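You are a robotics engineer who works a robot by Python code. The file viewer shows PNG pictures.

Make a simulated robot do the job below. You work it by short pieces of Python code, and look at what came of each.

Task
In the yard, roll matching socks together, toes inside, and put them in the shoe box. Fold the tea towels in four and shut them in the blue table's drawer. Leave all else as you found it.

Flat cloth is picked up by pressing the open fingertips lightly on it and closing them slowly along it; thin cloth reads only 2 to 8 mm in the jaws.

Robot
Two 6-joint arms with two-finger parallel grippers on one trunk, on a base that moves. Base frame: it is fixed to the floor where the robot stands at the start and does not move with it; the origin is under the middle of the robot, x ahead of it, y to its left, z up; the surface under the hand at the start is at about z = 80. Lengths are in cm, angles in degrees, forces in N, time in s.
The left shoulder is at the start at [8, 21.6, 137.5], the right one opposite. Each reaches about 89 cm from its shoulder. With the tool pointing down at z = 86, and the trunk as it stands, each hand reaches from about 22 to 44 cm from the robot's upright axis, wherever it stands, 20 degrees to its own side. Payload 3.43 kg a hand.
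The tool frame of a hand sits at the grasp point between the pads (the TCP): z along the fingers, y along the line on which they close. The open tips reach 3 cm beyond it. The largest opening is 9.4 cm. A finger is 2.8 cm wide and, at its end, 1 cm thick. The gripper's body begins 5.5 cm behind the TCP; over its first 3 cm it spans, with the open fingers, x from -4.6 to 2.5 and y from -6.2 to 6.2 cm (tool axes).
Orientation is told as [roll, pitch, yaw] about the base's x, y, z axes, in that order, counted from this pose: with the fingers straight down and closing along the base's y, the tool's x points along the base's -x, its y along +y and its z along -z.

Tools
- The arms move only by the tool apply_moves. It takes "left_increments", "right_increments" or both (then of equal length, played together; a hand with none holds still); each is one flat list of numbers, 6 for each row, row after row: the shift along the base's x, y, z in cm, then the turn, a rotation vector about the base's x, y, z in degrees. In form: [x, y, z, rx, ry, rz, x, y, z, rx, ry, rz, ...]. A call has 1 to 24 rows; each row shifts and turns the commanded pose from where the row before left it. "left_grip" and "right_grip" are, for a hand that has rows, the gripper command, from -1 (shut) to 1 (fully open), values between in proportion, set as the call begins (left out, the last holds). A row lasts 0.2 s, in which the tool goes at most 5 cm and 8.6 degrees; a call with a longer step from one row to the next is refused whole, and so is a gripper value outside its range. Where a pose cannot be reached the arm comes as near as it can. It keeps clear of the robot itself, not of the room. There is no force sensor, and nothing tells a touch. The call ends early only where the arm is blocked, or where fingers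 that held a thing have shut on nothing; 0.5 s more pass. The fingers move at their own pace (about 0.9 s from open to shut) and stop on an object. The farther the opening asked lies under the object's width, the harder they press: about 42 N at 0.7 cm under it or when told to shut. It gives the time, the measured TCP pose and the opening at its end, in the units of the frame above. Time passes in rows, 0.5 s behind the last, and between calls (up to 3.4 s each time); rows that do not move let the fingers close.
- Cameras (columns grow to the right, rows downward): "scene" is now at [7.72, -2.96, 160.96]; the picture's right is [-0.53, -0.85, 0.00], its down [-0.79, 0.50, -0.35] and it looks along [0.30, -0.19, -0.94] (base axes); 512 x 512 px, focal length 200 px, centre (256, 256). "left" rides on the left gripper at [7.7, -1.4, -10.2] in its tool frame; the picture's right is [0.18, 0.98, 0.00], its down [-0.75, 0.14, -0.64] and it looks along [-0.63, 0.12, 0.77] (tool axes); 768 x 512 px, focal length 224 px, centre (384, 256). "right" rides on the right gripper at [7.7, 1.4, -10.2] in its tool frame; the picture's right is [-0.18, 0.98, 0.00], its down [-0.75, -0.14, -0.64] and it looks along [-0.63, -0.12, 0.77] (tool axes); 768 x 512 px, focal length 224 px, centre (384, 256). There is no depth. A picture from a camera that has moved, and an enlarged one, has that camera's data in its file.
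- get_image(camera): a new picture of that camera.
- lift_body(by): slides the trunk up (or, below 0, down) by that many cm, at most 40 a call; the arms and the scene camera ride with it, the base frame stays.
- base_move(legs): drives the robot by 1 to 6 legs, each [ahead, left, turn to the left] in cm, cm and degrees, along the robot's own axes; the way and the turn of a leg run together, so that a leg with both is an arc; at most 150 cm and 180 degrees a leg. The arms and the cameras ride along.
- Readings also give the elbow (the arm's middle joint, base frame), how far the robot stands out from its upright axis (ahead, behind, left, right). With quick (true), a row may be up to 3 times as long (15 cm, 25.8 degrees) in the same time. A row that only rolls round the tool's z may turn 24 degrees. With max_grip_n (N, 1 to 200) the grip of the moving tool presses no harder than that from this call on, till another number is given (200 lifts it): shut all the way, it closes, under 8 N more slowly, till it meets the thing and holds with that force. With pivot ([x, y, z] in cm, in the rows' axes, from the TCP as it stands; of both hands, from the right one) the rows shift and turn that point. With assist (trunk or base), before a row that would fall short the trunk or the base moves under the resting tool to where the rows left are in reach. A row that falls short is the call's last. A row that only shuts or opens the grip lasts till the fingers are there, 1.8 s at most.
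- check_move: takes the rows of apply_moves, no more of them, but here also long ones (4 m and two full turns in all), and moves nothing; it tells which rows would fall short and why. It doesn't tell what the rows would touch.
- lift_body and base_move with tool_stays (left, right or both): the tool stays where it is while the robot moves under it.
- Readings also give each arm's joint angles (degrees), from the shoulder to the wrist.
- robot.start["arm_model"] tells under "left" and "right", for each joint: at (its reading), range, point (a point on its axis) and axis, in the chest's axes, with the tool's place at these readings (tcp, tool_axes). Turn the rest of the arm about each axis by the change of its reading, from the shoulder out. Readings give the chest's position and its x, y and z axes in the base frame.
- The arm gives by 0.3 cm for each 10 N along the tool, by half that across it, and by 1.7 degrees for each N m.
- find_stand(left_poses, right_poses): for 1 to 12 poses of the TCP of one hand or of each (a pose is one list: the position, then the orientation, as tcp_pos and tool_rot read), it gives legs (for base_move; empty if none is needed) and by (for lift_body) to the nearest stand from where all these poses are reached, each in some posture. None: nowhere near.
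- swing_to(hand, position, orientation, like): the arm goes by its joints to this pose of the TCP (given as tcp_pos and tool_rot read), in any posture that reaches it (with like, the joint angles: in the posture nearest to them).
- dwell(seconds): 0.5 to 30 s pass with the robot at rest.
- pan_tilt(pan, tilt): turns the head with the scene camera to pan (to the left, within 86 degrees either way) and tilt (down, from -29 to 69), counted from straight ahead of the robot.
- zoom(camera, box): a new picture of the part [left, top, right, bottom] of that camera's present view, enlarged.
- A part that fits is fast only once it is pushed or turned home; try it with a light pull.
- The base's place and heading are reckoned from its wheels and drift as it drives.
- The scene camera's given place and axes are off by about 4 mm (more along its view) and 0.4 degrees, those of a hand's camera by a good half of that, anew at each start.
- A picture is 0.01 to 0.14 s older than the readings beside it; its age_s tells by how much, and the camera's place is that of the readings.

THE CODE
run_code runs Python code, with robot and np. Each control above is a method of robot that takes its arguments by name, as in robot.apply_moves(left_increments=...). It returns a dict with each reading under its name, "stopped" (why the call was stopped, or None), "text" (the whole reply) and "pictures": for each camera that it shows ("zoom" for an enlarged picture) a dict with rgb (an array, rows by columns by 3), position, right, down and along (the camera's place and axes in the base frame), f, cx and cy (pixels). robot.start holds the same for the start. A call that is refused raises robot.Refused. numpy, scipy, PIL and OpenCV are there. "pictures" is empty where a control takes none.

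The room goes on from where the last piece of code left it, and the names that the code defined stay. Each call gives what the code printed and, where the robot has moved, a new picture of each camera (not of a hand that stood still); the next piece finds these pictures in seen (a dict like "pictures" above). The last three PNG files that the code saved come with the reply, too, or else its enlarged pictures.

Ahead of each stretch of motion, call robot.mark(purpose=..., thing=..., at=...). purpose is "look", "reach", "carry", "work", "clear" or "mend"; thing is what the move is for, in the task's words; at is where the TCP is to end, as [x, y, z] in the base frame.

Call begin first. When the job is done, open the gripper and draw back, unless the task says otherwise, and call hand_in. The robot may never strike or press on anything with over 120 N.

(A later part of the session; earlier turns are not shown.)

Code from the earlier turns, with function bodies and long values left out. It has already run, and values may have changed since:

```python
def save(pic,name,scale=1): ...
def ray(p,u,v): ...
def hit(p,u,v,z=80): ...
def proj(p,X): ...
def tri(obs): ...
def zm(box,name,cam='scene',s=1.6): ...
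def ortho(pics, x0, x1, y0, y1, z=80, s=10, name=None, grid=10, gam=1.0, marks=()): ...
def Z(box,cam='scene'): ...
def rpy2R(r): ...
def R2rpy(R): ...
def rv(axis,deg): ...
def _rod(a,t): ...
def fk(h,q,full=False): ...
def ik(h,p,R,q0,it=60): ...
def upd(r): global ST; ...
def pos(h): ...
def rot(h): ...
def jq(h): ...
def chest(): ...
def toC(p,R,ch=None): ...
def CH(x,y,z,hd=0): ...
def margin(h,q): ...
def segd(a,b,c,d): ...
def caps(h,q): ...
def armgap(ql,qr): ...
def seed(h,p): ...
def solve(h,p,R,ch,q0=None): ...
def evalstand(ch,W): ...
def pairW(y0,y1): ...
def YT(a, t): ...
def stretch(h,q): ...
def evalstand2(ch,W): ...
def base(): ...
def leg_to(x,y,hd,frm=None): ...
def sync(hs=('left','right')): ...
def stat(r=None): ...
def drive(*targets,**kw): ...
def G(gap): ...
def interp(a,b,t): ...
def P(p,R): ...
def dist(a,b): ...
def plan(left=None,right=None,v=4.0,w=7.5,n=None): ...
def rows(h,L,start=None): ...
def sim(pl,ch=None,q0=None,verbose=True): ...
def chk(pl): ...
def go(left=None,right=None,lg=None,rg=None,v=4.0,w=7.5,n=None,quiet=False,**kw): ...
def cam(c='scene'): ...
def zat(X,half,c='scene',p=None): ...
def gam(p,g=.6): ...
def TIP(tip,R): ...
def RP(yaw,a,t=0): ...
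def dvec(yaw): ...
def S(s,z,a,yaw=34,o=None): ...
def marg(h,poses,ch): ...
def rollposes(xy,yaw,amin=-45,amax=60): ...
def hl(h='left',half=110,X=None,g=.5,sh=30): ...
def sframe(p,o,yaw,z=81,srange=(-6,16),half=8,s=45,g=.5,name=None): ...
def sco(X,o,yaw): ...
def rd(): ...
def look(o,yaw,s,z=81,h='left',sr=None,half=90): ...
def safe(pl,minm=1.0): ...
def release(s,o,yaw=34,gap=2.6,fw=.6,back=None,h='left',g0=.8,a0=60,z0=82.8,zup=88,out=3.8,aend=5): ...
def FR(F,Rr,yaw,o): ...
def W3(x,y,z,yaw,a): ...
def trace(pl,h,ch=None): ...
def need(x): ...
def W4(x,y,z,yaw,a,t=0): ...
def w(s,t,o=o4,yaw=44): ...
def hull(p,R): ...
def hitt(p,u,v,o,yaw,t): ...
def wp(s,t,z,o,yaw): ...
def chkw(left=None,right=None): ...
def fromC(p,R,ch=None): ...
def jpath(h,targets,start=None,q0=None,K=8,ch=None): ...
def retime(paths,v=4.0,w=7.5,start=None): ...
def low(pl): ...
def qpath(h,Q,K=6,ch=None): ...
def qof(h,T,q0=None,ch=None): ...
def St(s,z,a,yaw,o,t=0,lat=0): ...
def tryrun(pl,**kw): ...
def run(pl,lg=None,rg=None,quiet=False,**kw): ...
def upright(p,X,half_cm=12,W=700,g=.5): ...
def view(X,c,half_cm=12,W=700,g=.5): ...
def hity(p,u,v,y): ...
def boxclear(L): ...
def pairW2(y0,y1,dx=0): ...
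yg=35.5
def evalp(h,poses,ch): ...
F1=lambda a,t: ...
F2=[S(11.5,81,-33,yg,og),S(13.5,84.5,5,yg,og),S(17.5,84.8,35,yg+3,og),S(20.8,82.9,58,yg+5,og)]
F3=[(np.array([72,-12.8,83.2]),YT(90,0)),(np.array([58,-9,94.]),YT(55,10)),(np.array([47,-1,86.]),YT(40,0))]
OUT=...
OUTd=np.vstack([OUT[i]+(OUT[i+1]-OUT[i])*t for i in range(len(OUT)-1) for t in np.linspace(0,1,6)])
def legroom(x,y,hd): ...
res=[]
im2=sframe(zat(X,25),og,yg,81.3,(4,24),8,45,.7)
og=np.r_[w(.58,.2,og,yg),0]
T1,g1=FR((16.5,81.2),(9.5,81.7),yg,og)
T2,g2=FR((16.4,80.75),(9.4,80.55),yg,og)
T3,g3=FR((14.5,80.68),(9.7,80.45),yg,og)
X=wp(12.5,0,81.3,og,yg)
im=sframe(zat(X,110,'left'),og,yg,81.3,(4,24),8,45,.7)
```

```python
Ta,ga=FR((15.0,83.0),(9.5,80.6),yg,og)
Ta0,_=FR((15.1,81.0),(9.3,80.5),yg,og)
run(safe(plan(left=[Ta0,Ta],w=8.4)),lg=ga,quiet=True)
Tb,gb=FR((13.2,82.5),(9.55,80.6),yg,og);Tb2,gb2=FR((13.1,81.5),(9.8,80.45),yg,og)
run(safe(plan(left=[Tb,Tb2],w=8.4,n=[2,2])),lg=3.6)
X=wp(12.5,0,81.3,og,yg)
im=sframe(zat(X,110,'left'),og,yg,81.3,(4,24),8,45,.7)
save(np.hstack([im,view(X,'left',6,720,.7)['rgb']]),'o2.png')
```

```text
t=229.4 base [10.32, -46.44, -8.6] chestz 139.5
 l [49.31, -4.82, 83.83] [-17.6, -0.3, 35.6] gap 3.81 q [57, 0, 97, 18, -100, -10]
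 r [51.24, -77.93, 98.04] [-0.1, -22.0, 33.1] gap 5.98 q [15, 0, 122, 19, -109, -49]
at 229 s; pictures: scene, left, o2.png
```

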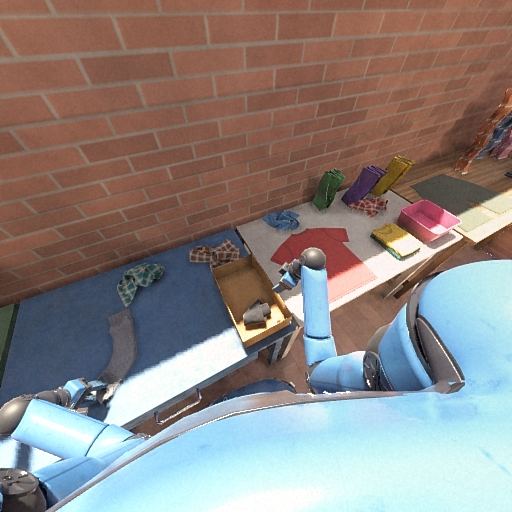

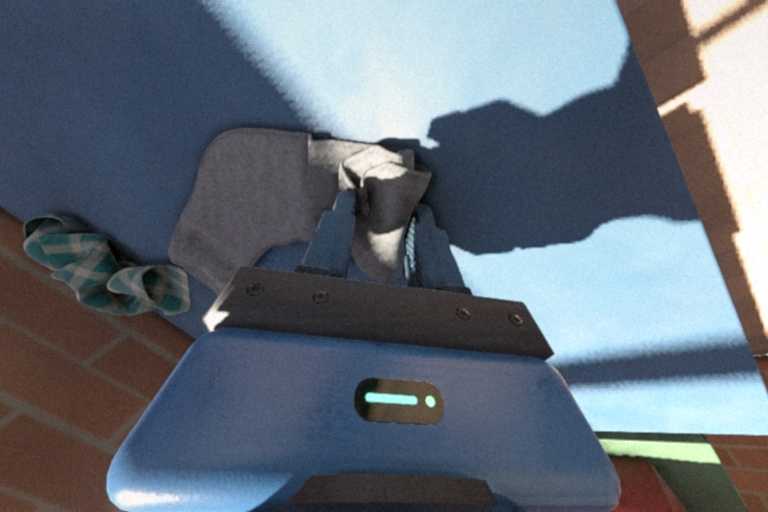

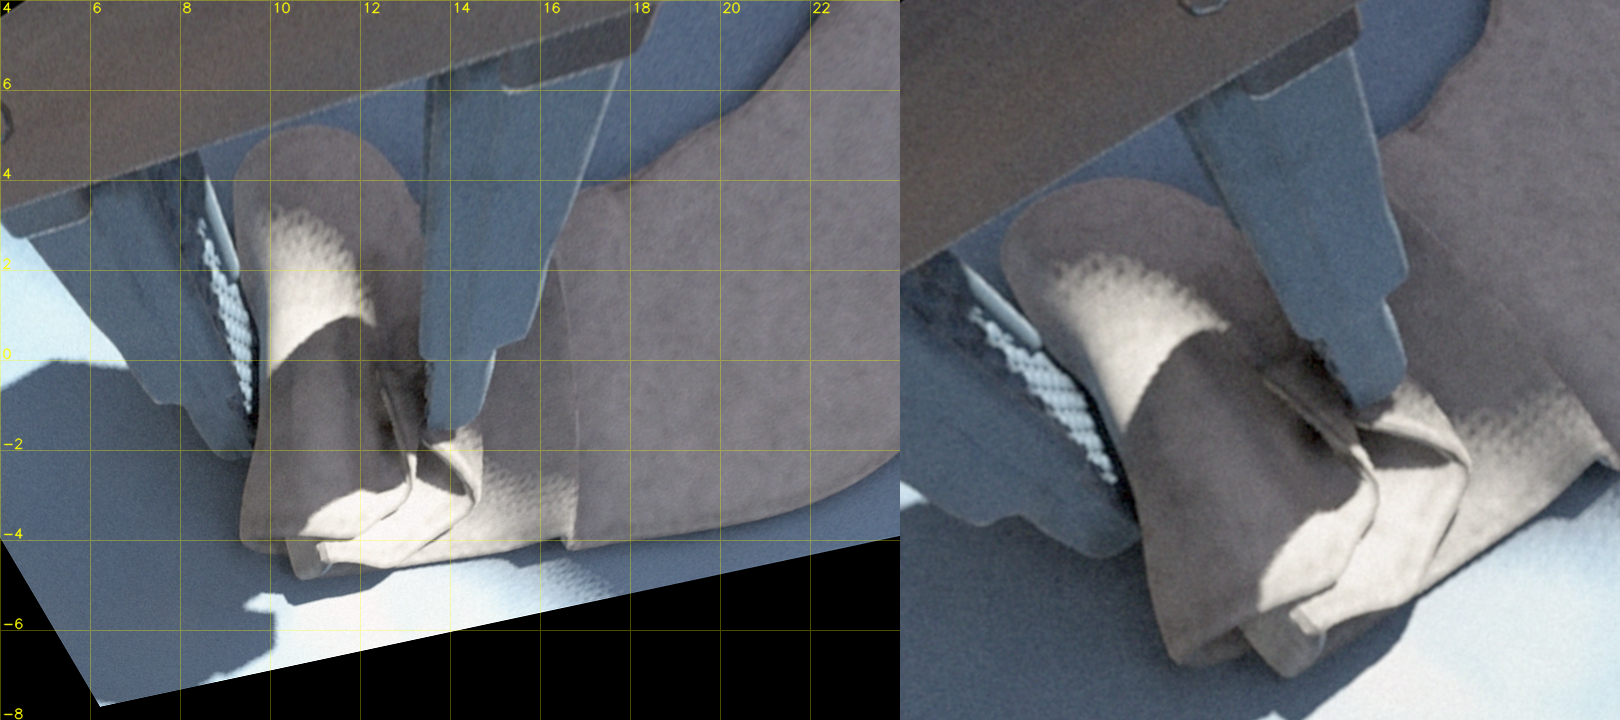

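```python
W_=[FR((13.5,83.4),(10.2-1,82.0),yg,og)[0],FR((11.7,83.5),(8.4,82.1),yg,og)[0]]
W_=[S(11.4,82.9,-19,yg,og),S(10.1,82.9,-19,yg,og)]
run(safe(plan(left=W_,n=[2,1])),lg=3.3)
im=sframe(zat(X,110,'left'),og,yg,81.3,(4,24),8,45,.7)
save(np.hstack([im,view(X,'left',6,720,.7)['rgb']]),'o2.png')
```

```text
t=230.6 base [10.32, -46.45, -8.7] chestz 139.5
 l [48.47, -3.65, 85.73] [-19.0, -0.1, 35.5] gap 3.21 q [60, 1, 99, 19, -104, -11]
 r [51.24, -77.95, 98.05] [-0.1, -22.0, 33.1] gap 5.98 q [15, 0, 122, 19, -109, -49]
at 231 s; pictures: scene, left, o2.png
```

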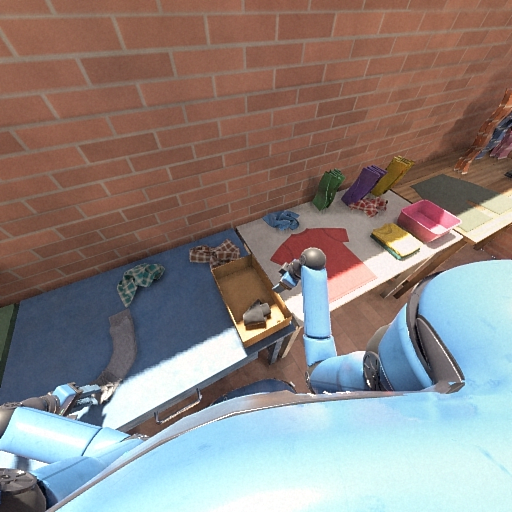

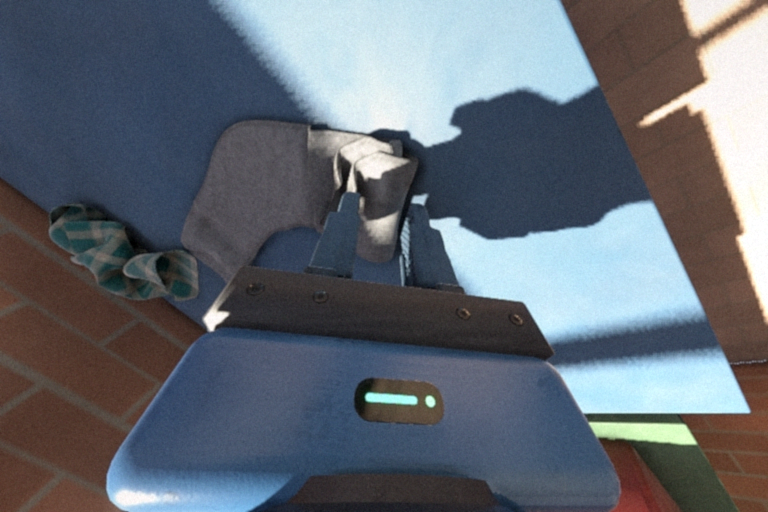

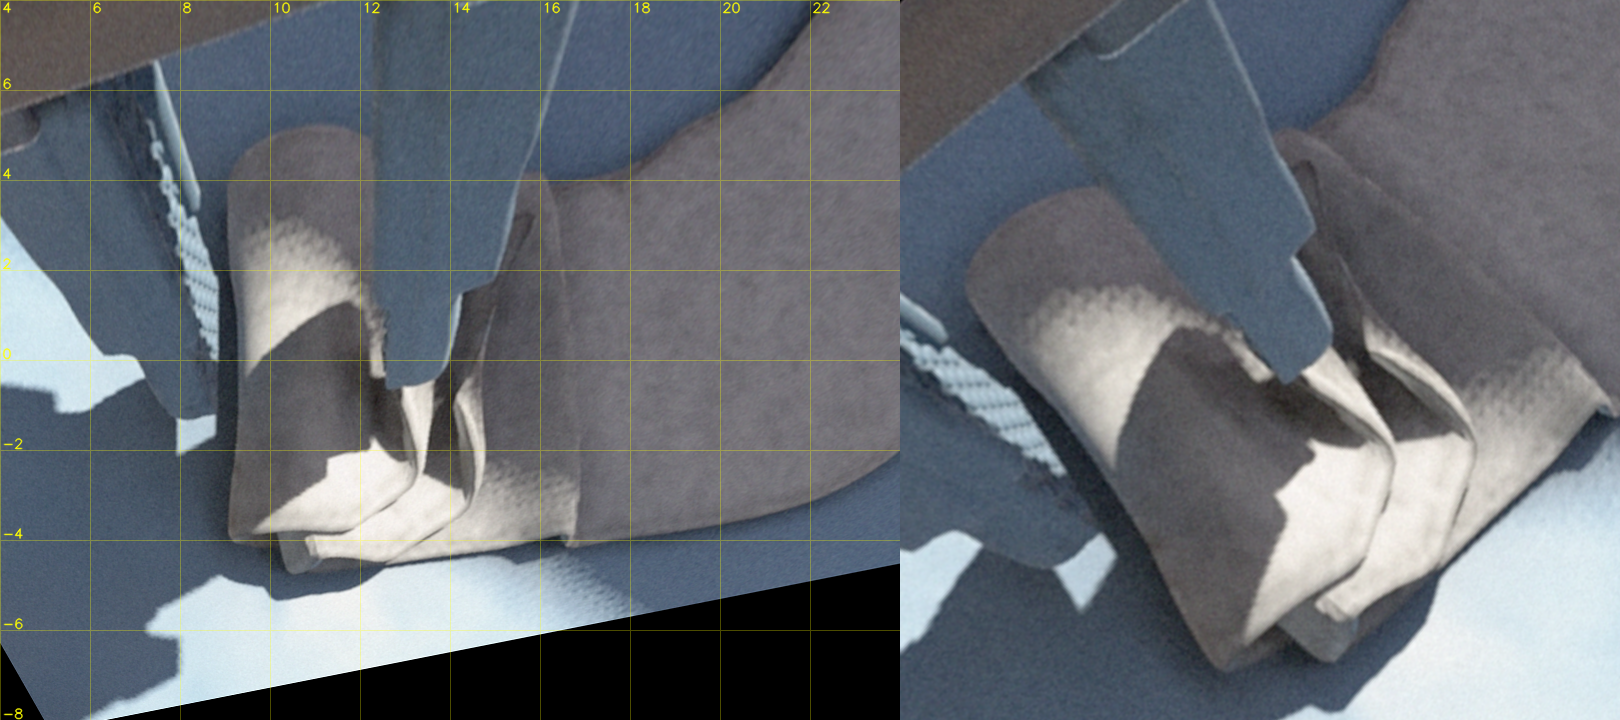

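```python
run(safe(plan(left=[S(9.6,82.0,-19,yg,og),S(10.6,81.0,-19,yg,og)],n=[1,2])),quiet=True)
run(safe(plan(left=[S(11.9,80.85,-29,yg,og),S(11.9,80.85,-29,yg,og)],n=[3,2])),lg=0,max_grip_n=16)
im=sframe(zat(X,110,'left'),og,yg,81.3,(4,24),8,45,.7)
save(np.hstack([im,view(X,'left',6,720,.7)['rgb']]),'o2.png')
```

```text
t=232.9 base [10.33, -46.45, -8.7] chestz 139.5
 l [49.32, -4.73, 83.53] [-28.9, 0.1, 35.5] gap 1.1 q [63, 2, 91, 28, -102, -15]
 r [51.23, -77.98, 98.04] [-0.1, -22.0, 33.1] gap 5.98 q [15, 0, 122, 19, -109, -49]
at 234 s; pictures: scene, left, o2.png
```

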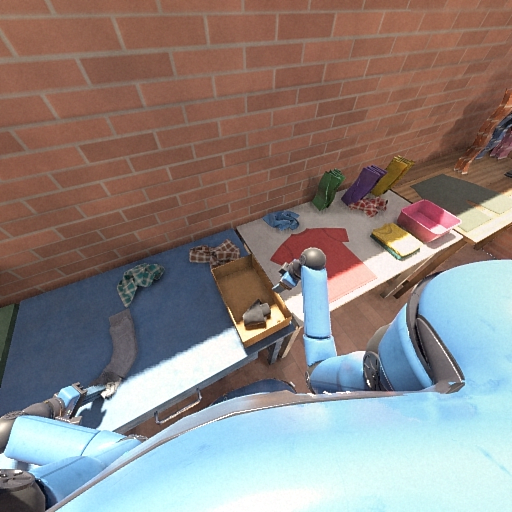

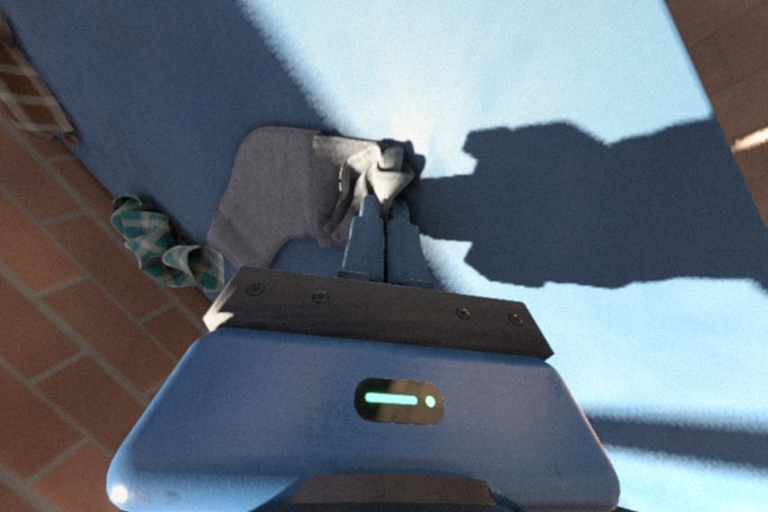

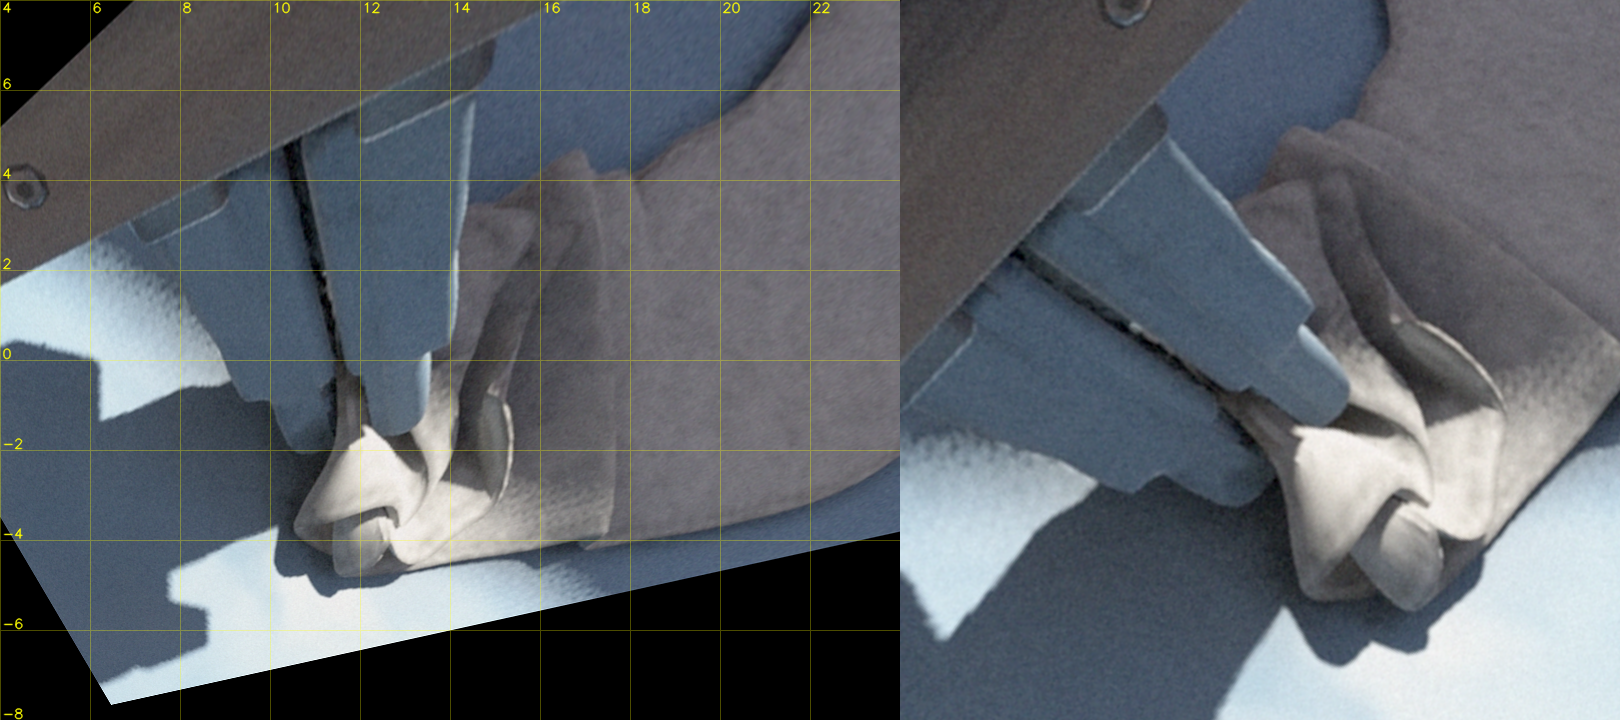

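```python
def Sy(s,z,a,dy,lat=0,t=0): return TIP(np.r_[w(s,lat,og,yg),z],RP(yg+dy,a,t))
Lw=[Sy(12.0,83.2,-12,0),Sy(13.6,85.2,10,2),Sy(16.6,85.4,34,6,.2),Sy(18.9,84.2,50,10,.5),Sy(19.9,83.0,57,12,.7)]
pl=plan(left=Lw);sim(pl);r=chk(pl);print(low(pl))
```

```text
sim rows 14 {'left': 'err 0.9 margin 0 step 18 q [  10   25   48  -40 -115   43]'} armgap 31.1
check: left hand would fall short: row 12, 13 (row 12: joint 5 at its end (1 is at the shoulder); short by 0.5 cm and 3.0 degrees; another posture of the arm reaches the last pose; with assist the robot looks for a place from which the rows are in reach)
{'left': (np.float64(82.4), np.float64(81.6))}
at 234 s; pictures: scene
```

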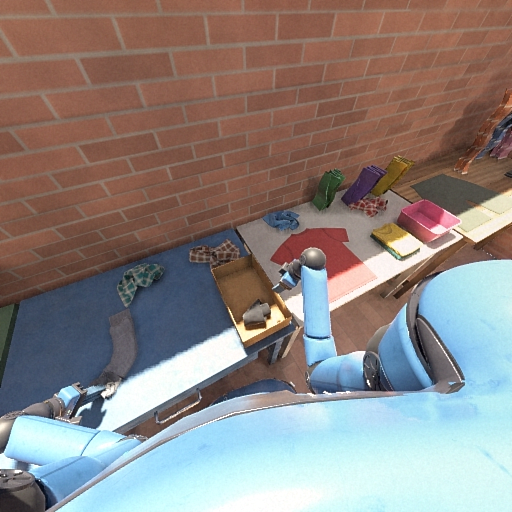

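```python
Lw=[Sy(12.0,83.2,-12,0),Sy(13.6,85.2,10,1),Sy(16.6,85.4,33,3,.2),Sy(18.9,84.1,49,4,.5),Sy(19.9,82.9,58,6,.7)]
pl=plan(left=Lw);sim(pl);r=chk(pl)
assert 'every row' in r['text']
run(pl)
X=wp(18,0,81.8,og,yg)
a=view(X,'left',6,750,.7);c_=view(X,'scene',8,750,.7)
save(np.hstack([a['rgb'],c_['rgb']]),'o.png')
save(sframe(zat(X,22),og,yg,81.5,(10,30),8,45,.7),'o2.png')
```

```text
sim rows 15 {'left': 'err 0.0 margin 0 step 11 q [   8   22   52  -43 -114   39]'} armgap 31.1
check: every row is in reach
t=237.1 base [10.33, -46.45, -8.7] chestz 139.5
 l [57.05, -13.93, 84.45] [57.9, -0.1, 41.6] gap 0.62 q [8, 22, 52, -43, -114, 39]
 r [51.23, -77.96, 98.05] [-0.1, -22.0, 33.1] gap 5.98 q [15, 0, 122, 19, -109, -49]
at 237 s; pictures: scene, left, o.png, o2.png
```

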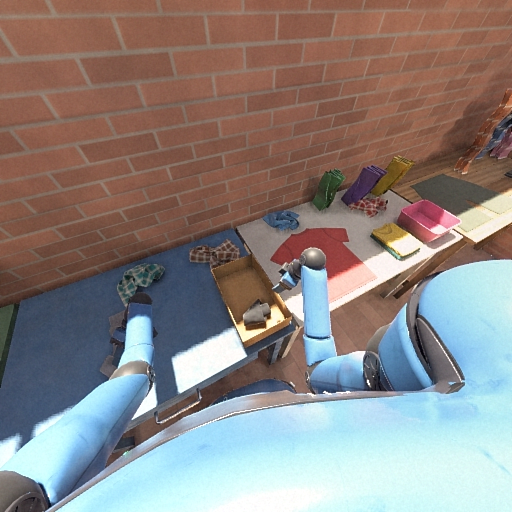

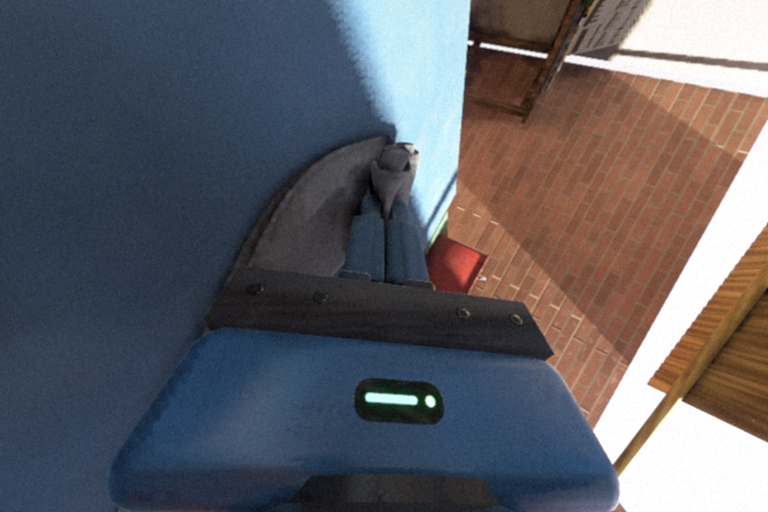

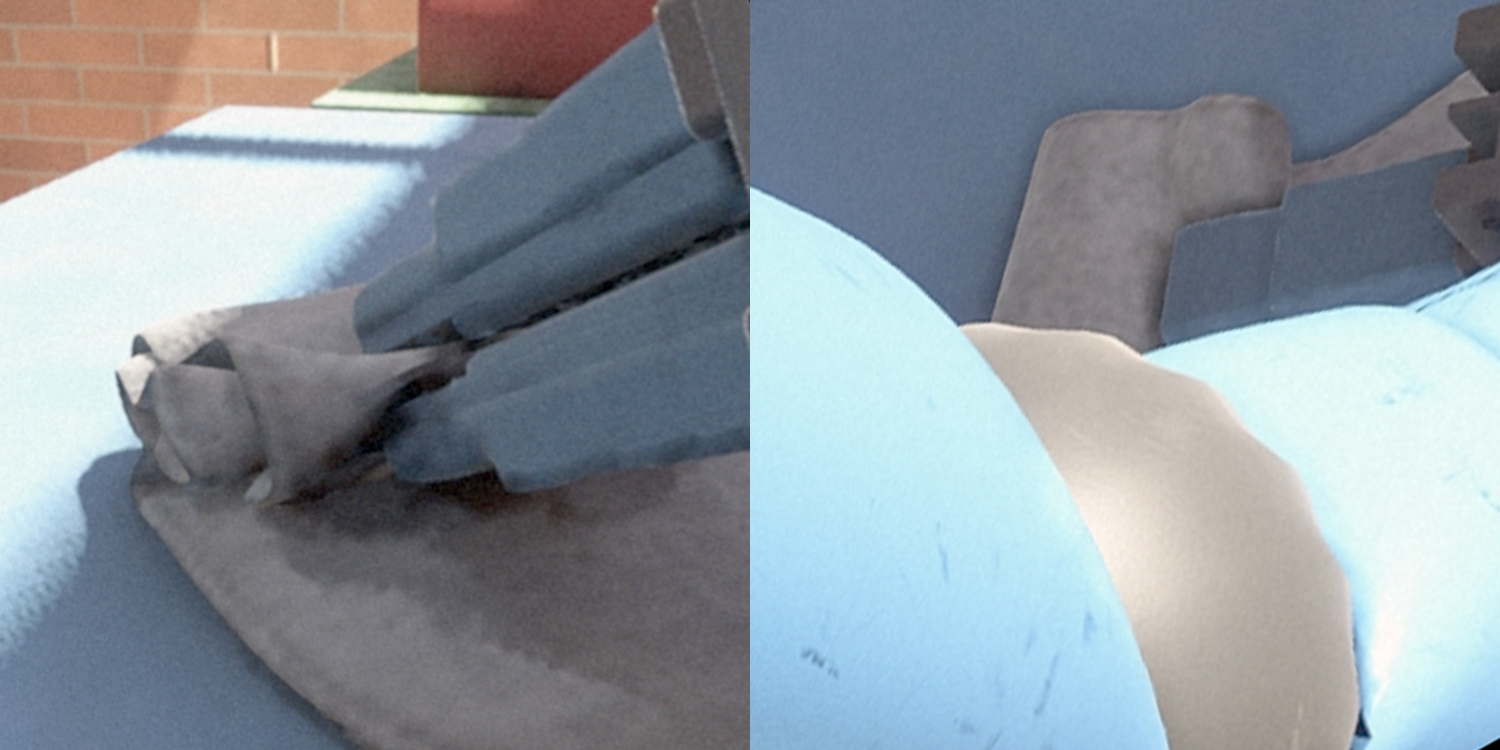

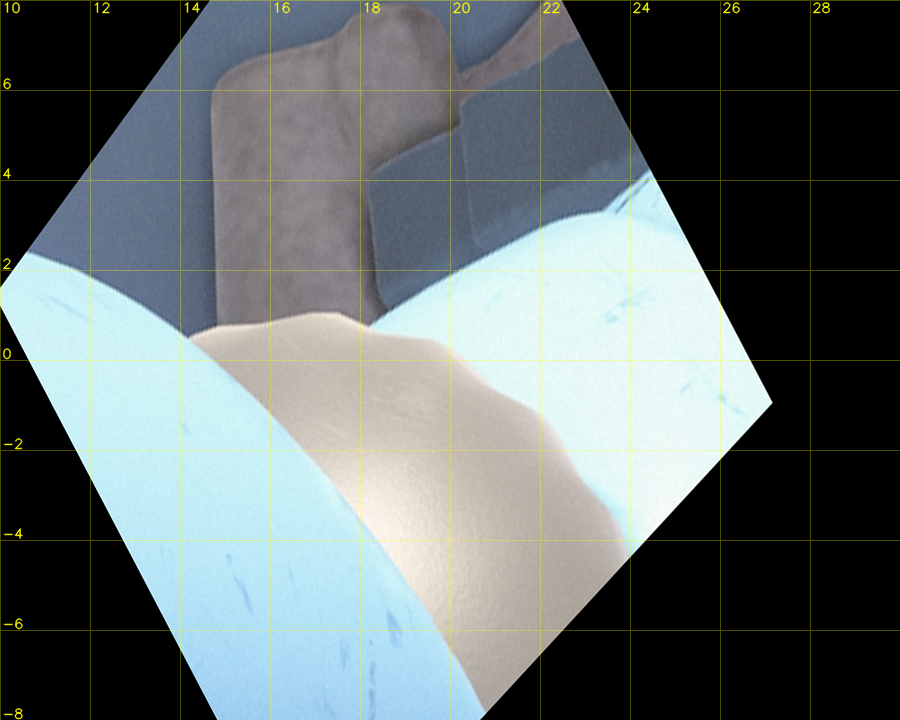

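```python
def FRy(F,Rr,dy,lat):
    F=np.array(F,float);Rr=np.array(Rr,float);m=(F+Rr)/2;d=F-Rr
    return Sy(m[0],m[1],np.degrees(np.arctan2(-d[1],d[0])),dy,lat),float(np.linalg.norm(d))
pl=plan(left=[Sy(21.0,82.55,57,5,.8)],n=[1]);safe(pl,0);run(pl,quiet=True)
robot.mark(purpose='clear',thing='grey socks',at=Sy(22.7,82.5,22,5,.9)[0].tolist())
for F,Rr in(((22.0,81.85),(20.8,83.25)),((23.6,81.75),(21.5,83.25)),((24.7,81.7),(20.9,83.2))):
    T,g=FRy(F,Rr,5,.9);pl=plan(left=[T],w=8.4);safe(pl,0);run(pl,lg=g,quiet=True)
stat()
X=wp(20,0.5,81.5,og,yg)
a=view(X,'left',7,750,.7);c_=view(X,'scene',9,750,.7)
save(np.hstack([a['rgb'],c_['rgb']]),'o.png')
```

```text
t=241.0 base [10.33, -46.45, -8.7] chestz 139.5
 l [57.94, -15.09, 85.21] [21.7, 0.2, 40.4] gap 4.11 q [16, 9, 87, -19, -108, 29]
 r [51.26, -77.96, 98.04] [-0.1, -22.0, 33.1] gap 5.98 q [15, 0, 122, 19, -109, -49]
at 241 s; pictures: scene, left, o.png
```

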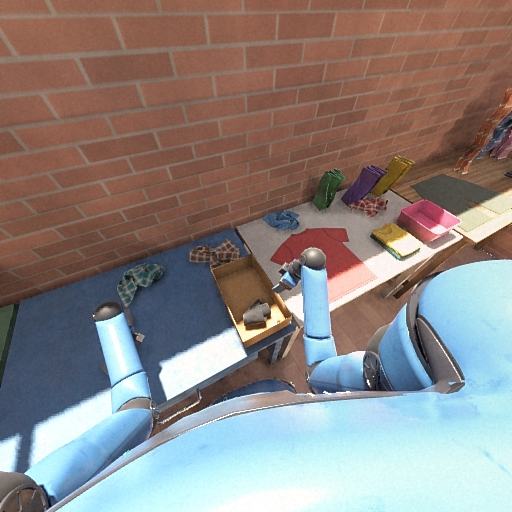

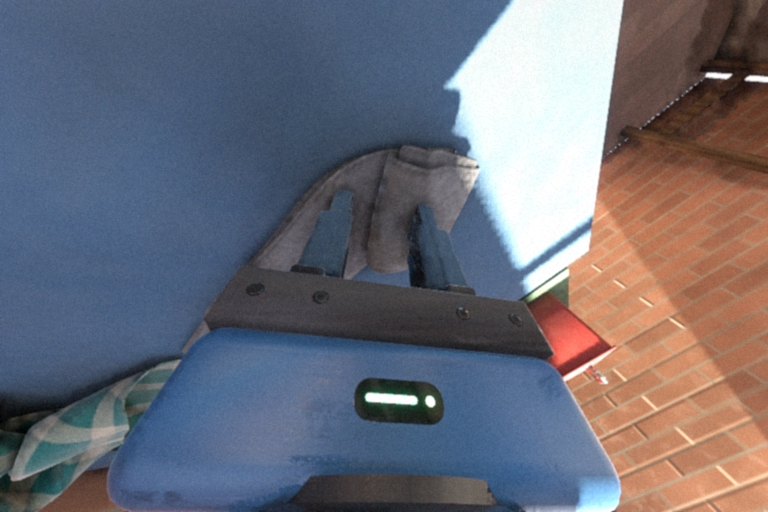

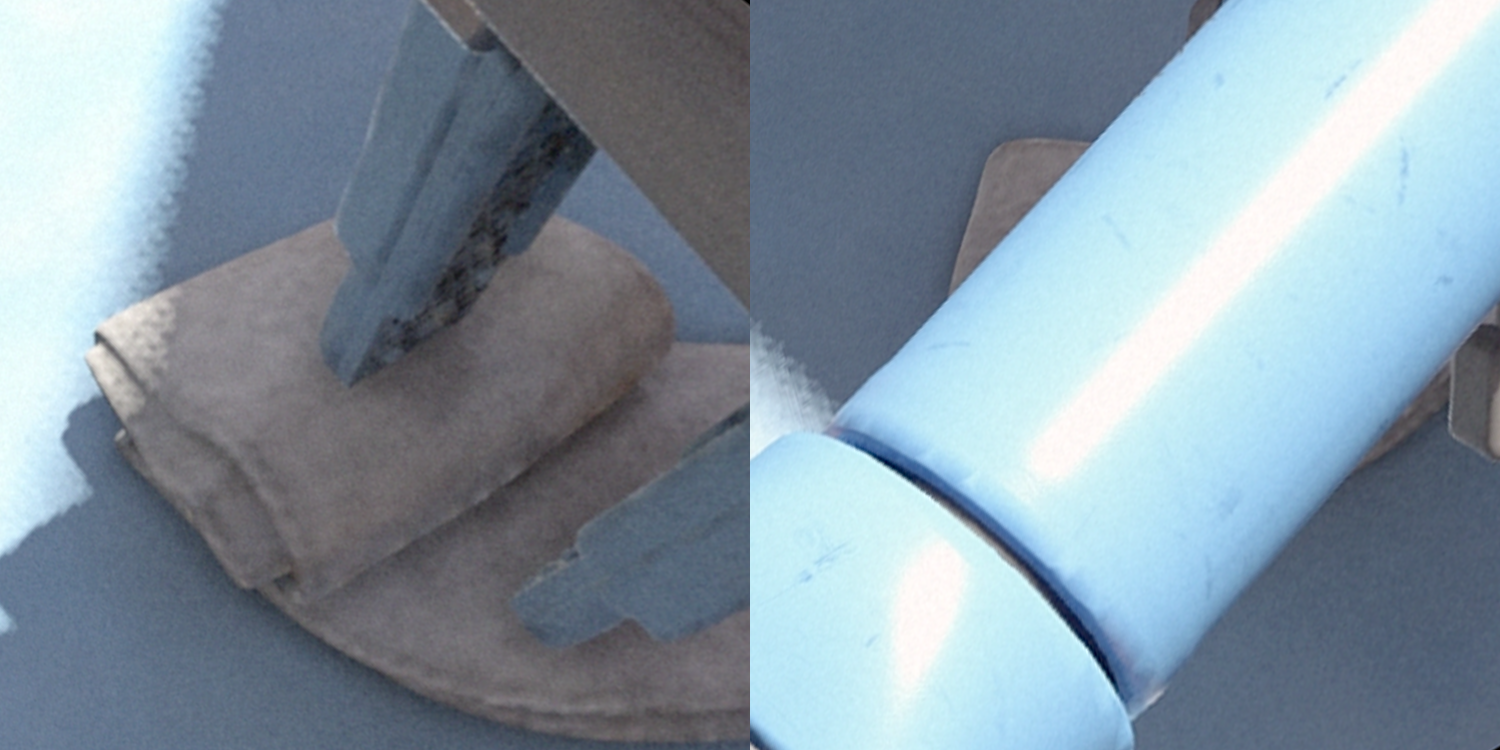

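```python
zl=zat(X,120,'left');save(sframe(zl,og,yg,81.7,(12,32),10,40,.7),'o2.png')
robot.mark(purpose='reach',thing='grey socks',at=[72.5,-13,83.3])
Lw=[Sy(23.0,85.0,16,8,1.2),(np.array([66,-13.5,90.5]),YT(70,3)),(np.array([71.5,-13,89.5]),YT(90,5))]
pl=plan(left=Lw,w=8.4);safe(pl);run(pl,lg=4.4)
pS=zat([62,-11,81],40);a=ortho([pS],44,82,-22,4,z=81,s=24,grid=2,gam=.7)
b=ortho([cam('left')],44,82,-22,4,z=81,s=24,grid=2,gam=.7)
save(np.hstack([a,b]),'o.png')
```

```text
t=243.1 base [10.33, -46.45, -8.6] chestz 139.5
 l [71.42, -13.0, 89.41] [0.0, -5.1, 90.1] gap 4.4 q [22, 26, 74, -5, -98, 76]
 r [51.28, -77.95, 98.03] [-0.1, -22.0, 33.1] gap 5.98 q [15, 0, 122, 19, -109, -49]
at 243 s; pictures: scene, left, o2.png, o.png
```

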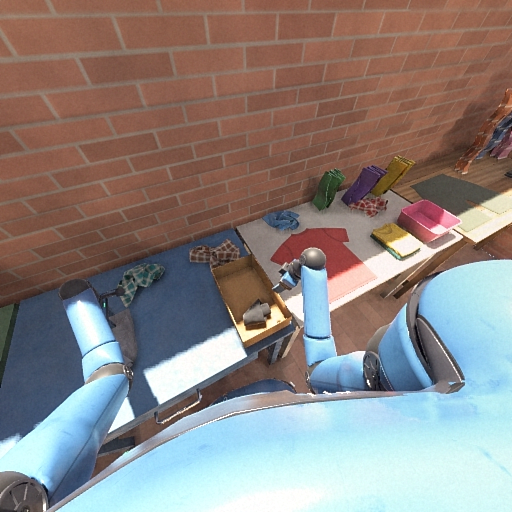

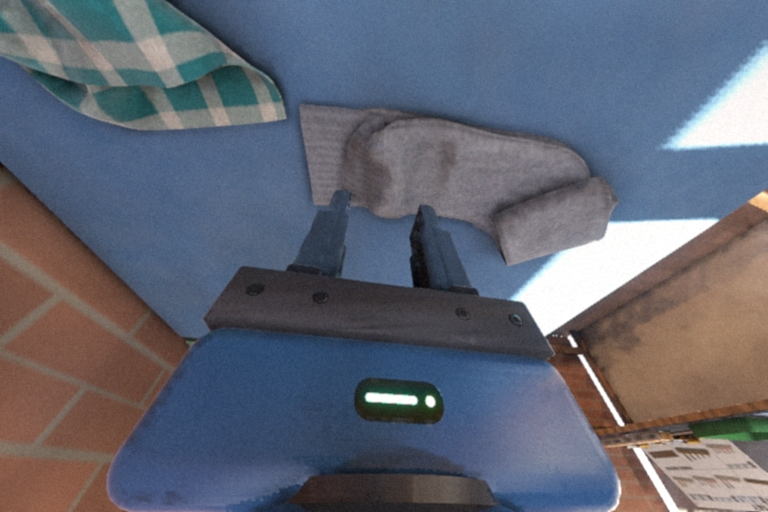

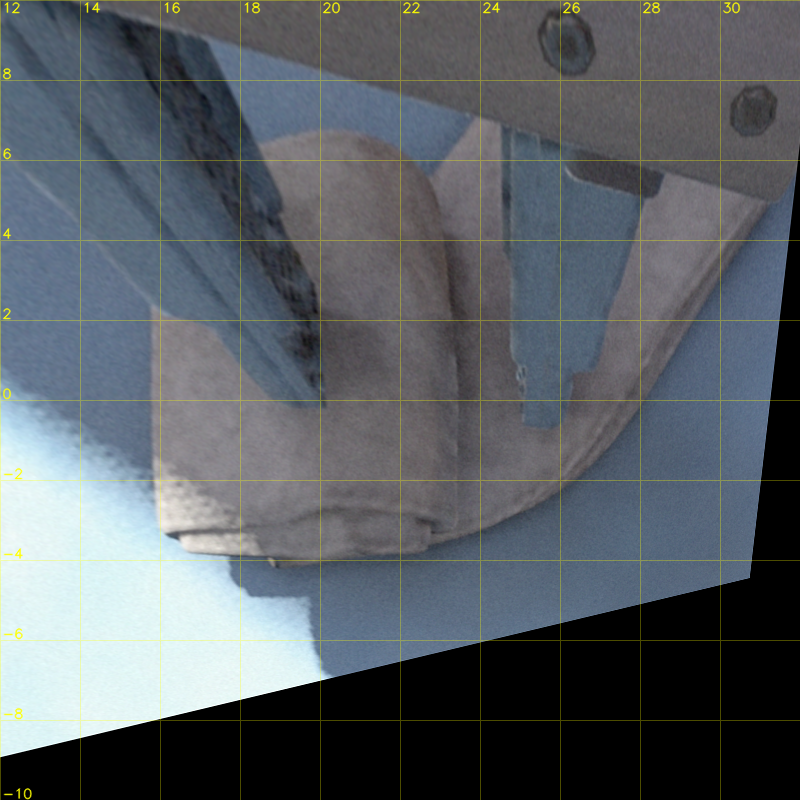

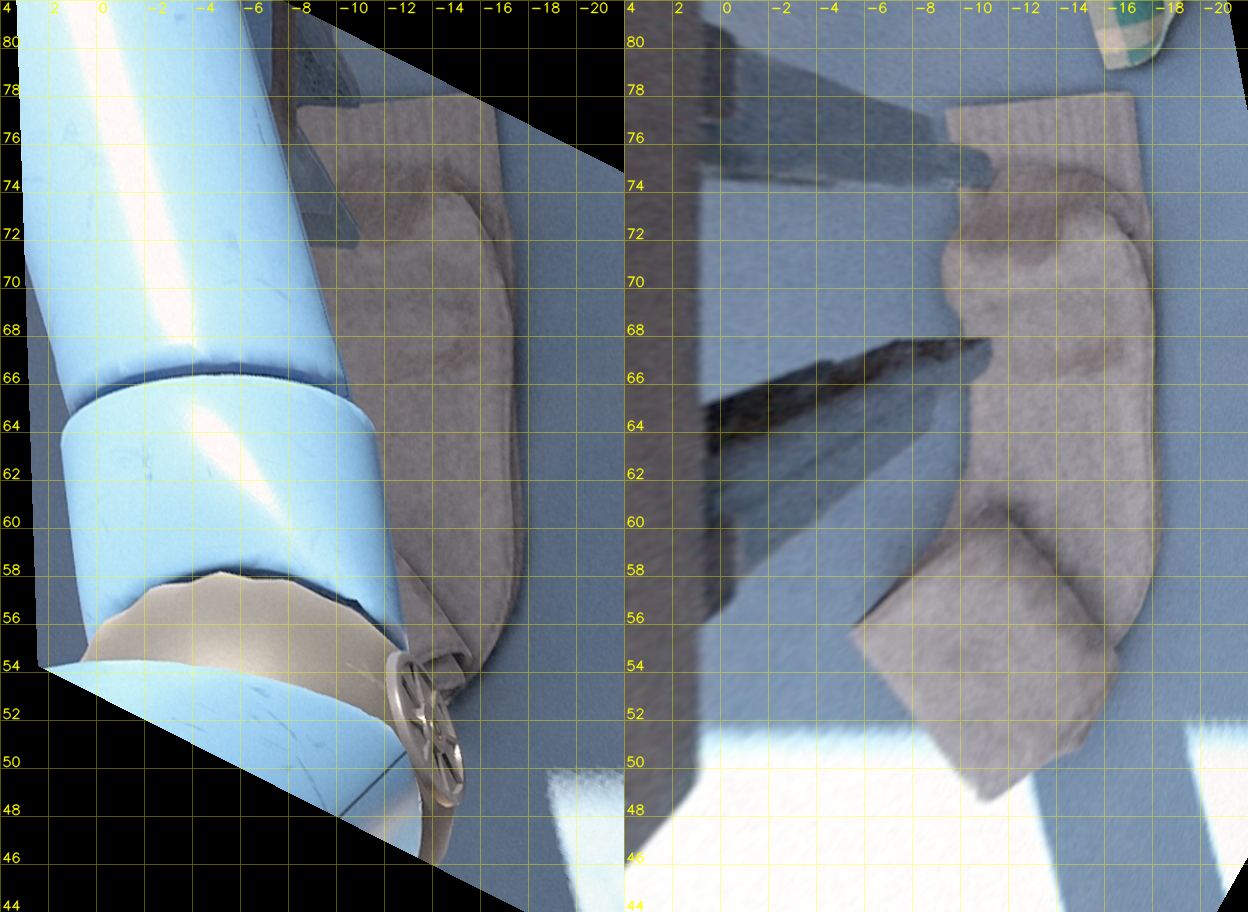

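```python
X=np.array([72.5,-13.8,81.]);a=view(X,'left',7,900,.6);b=view(X,'right',8,600,.6);c_=view(X,'scene',8,600,.6)
save(a['rgb'],'o.png');save(np.hstack([b['rgb'],c_['rgb']]),'o2.png')
```

```text
at 243 s; pictures: o.png, o2.png
```

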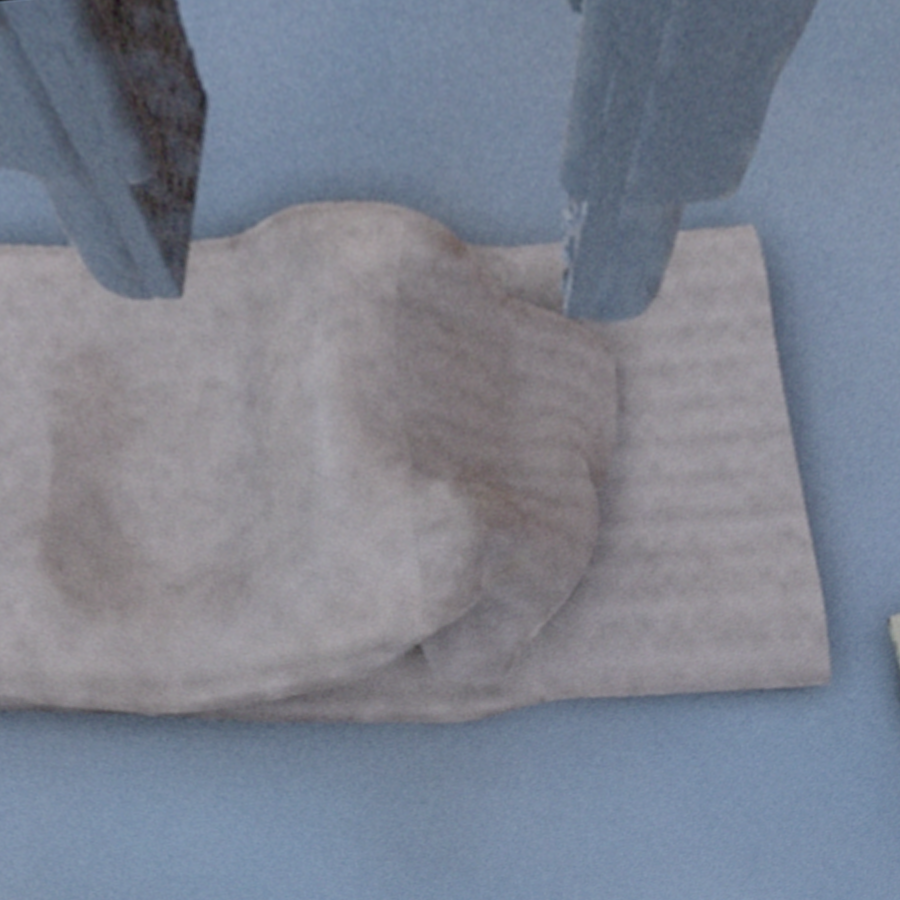

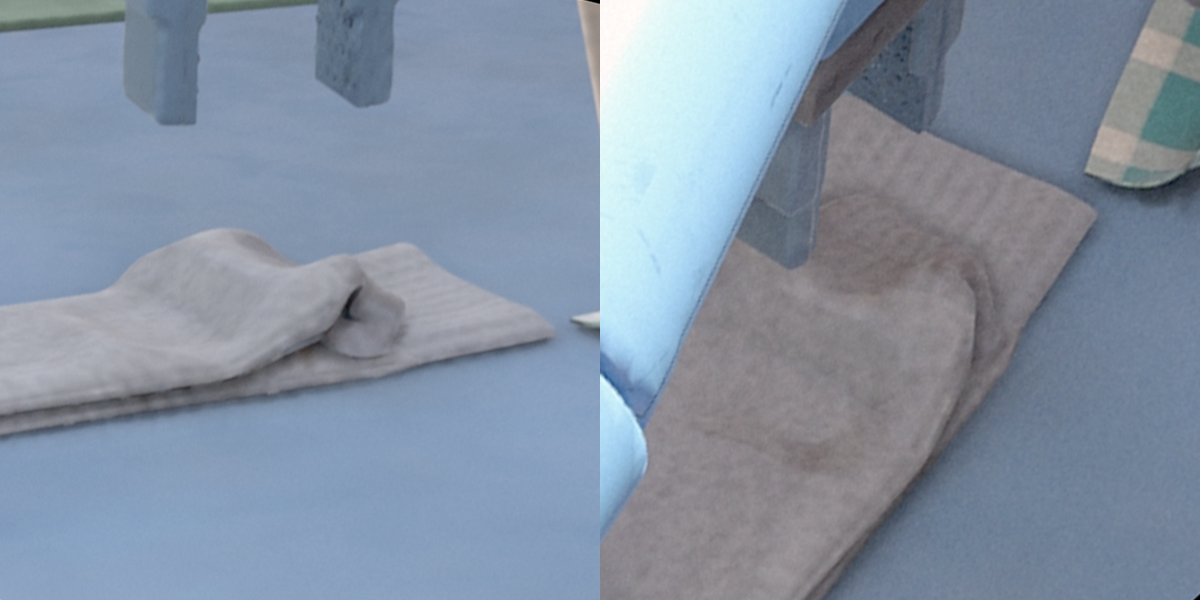

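```python
def C(x,y,z,yaw,a,t=0): return TIP([x,y,z],RP(yaw,a,t))
Lw=[C(74.7,-13.8,83.3,91,2,1),C(74.7,-13.8,80.17,91,2,0)]
pl=plan(left=Lw,n=[1,2]);safe(pl);robot.mark(purpose='work',thing='grey socks',at=[53,-5,85]);run(pl,quiet=True,max_grip_n=200)
go(left=[C(74.0,-13.8,80.15,91,2)],lg=3,n=[2],quiet=True)
go(left=[C(73.3,-13.8,80.12,91,2)],lg=1.6,n=[2],quiet=True)
go(left=[C(72.8,-13.8,80.12,91,2)],lg=0,n=[3])
X=np.array([72.5,-13.8,81.]);a=view(X,'left',6,700,.6);b=view(X,'right',7,700,.6)
save(np.hstack([a['rgb'],b['rgb']]),'o.png')
```

```text
t=247.8 base [10.31, -46.45, -8.6] chestz 139.5
 l [72.82, -13.82, 83.56] [1.8, -0.1, 91.1] gap 0.59 q [22, 31, 54, 0, -87, 78]
 r [51.15, -78.03, 98.06] [-0.1, -22.1, 33.1] gap 5.98 q [15, 0, 122, 19, -109, -49]
at 248 s; pictures: scene, left, o.png
```

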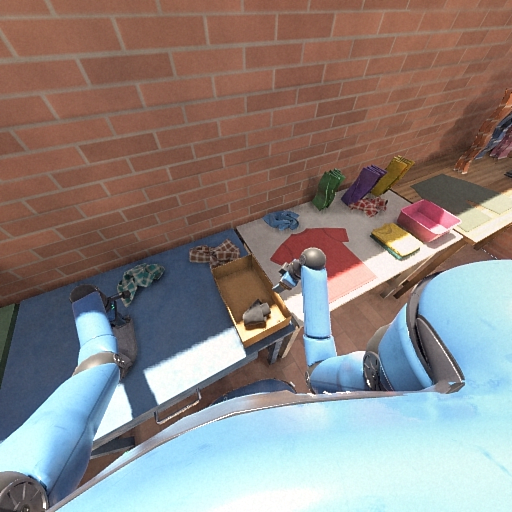

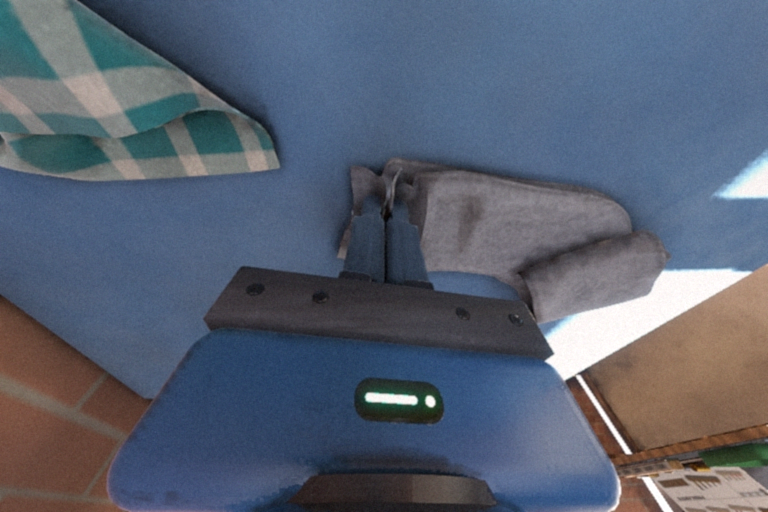

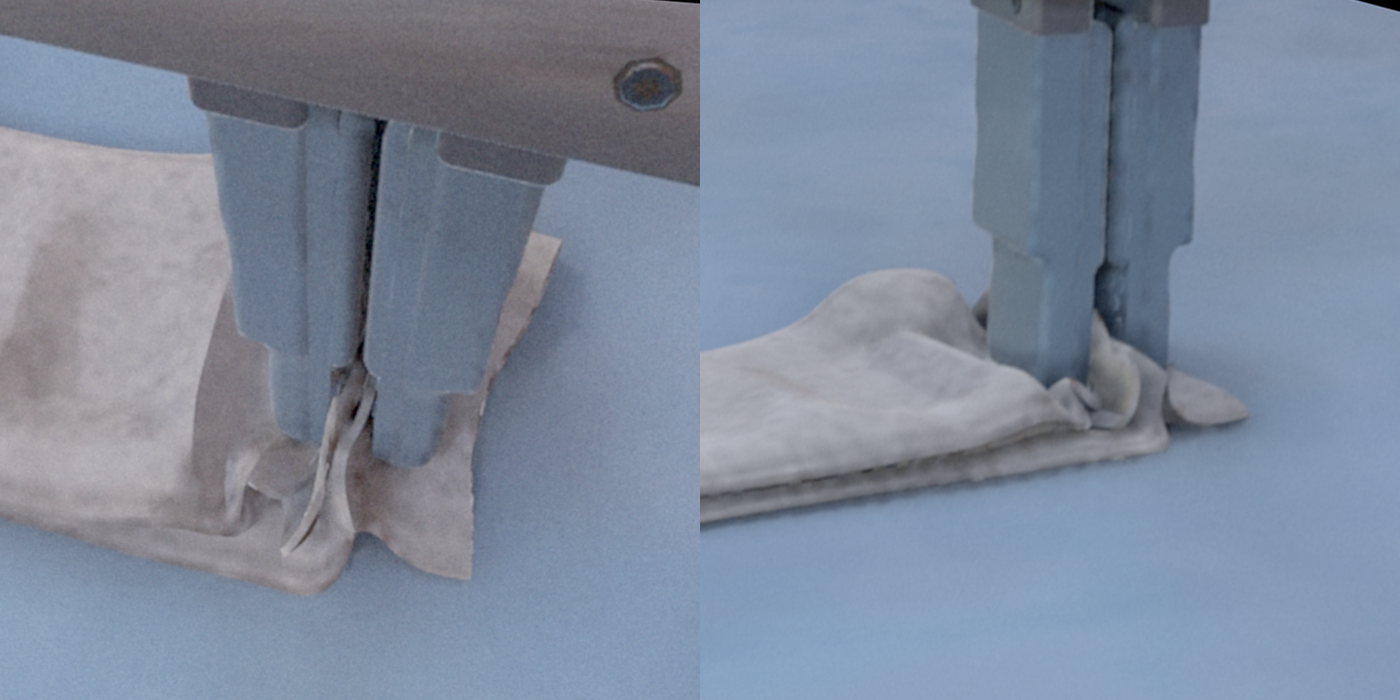

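```python
n_=dvec(67)[:2];Q_=np.array([62.5,-9.55])
def A_(u,z,yaw,a,t=0): return C(*(Q_+n_*u),z,yaw,a,t)
Lw=[A_(9.6,83.3,87,0),A_(6.8,87.0,79,-6),A_(.6,89.6,67,-18,2),A_(-5.6,88.2,54,-32,2),A_(-8.4,85.4,47,-41),A_(-9.3,83.6,44,-45)]
pl=plan(left=Lw,v=3.4);sim(pl);r=chk(pl);print(low(pl))
assert 'every row' in r['text']
run(pl)
X=np.array([56,-10,82.]);a=view(X,'left',9,700,.6);b=view(X,'right',9,700,.6);c_=view(X,'scene',10,700,.6)
save(np.hstack([a['rgb'],b['rgb'],c_['rgb']]),'o.png')
```

```text
sim rows 13 {'left': 'err 0.0 margin 15 step 10 q [  66    5   85   44 -100   -9]'} armgap 31.1
check: every row is in reach
{'left': (np.float64(85.2), np.float64(81.7))}
t=250.8 base [10.33, -46.44, -8.7] chestz 139.5
 l [52.35, -4.37, 85.74] [-45.1, -0.2, 44.1] gap 0.44 q [66, 4, 86, 44, -100, -10]
 r [51.25, -77.93, 98.06] [-0.1, -22.0, 33.1] gap 5.98 q [15, 0, 122, 19, -109, -49]
at 251 s; pictures: scene, left
```

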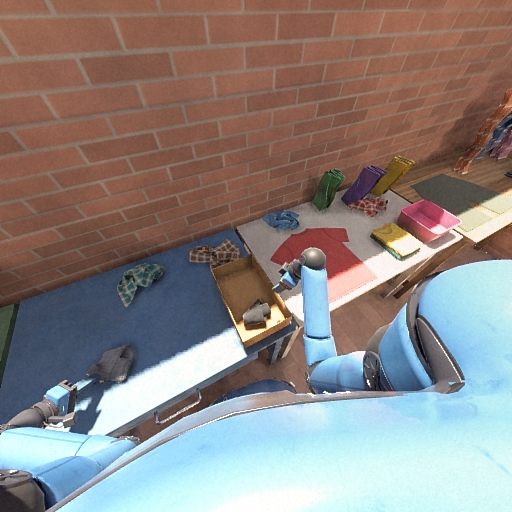

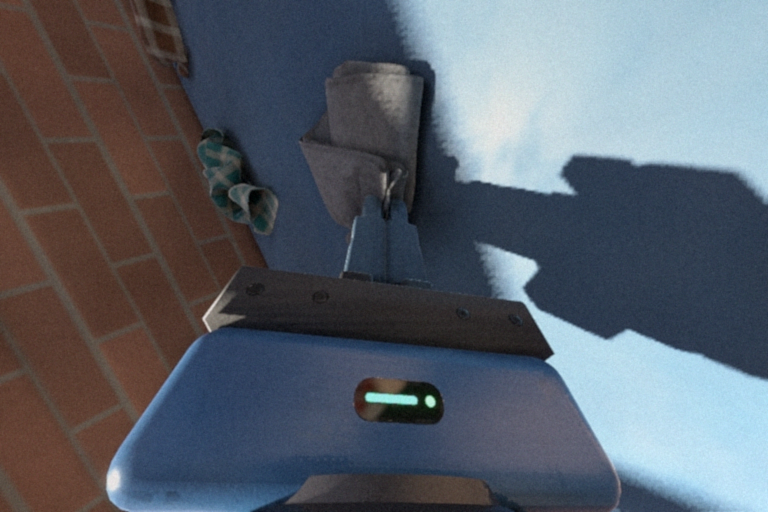

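```python
X=np.array([56,-10,82.]);a=view(X,'left',9,700,.6);b=view(X,'right',9,700,.6)
save(np.hstack([a['rgb'],b['rgb']]),'o.png')
pS=zat(X,30);save(sframe(pS,og,yg,82,(8,32),12,36,.7),'o2.png')
```

```text
at 251 s; pictures: o.png, o2.png
```

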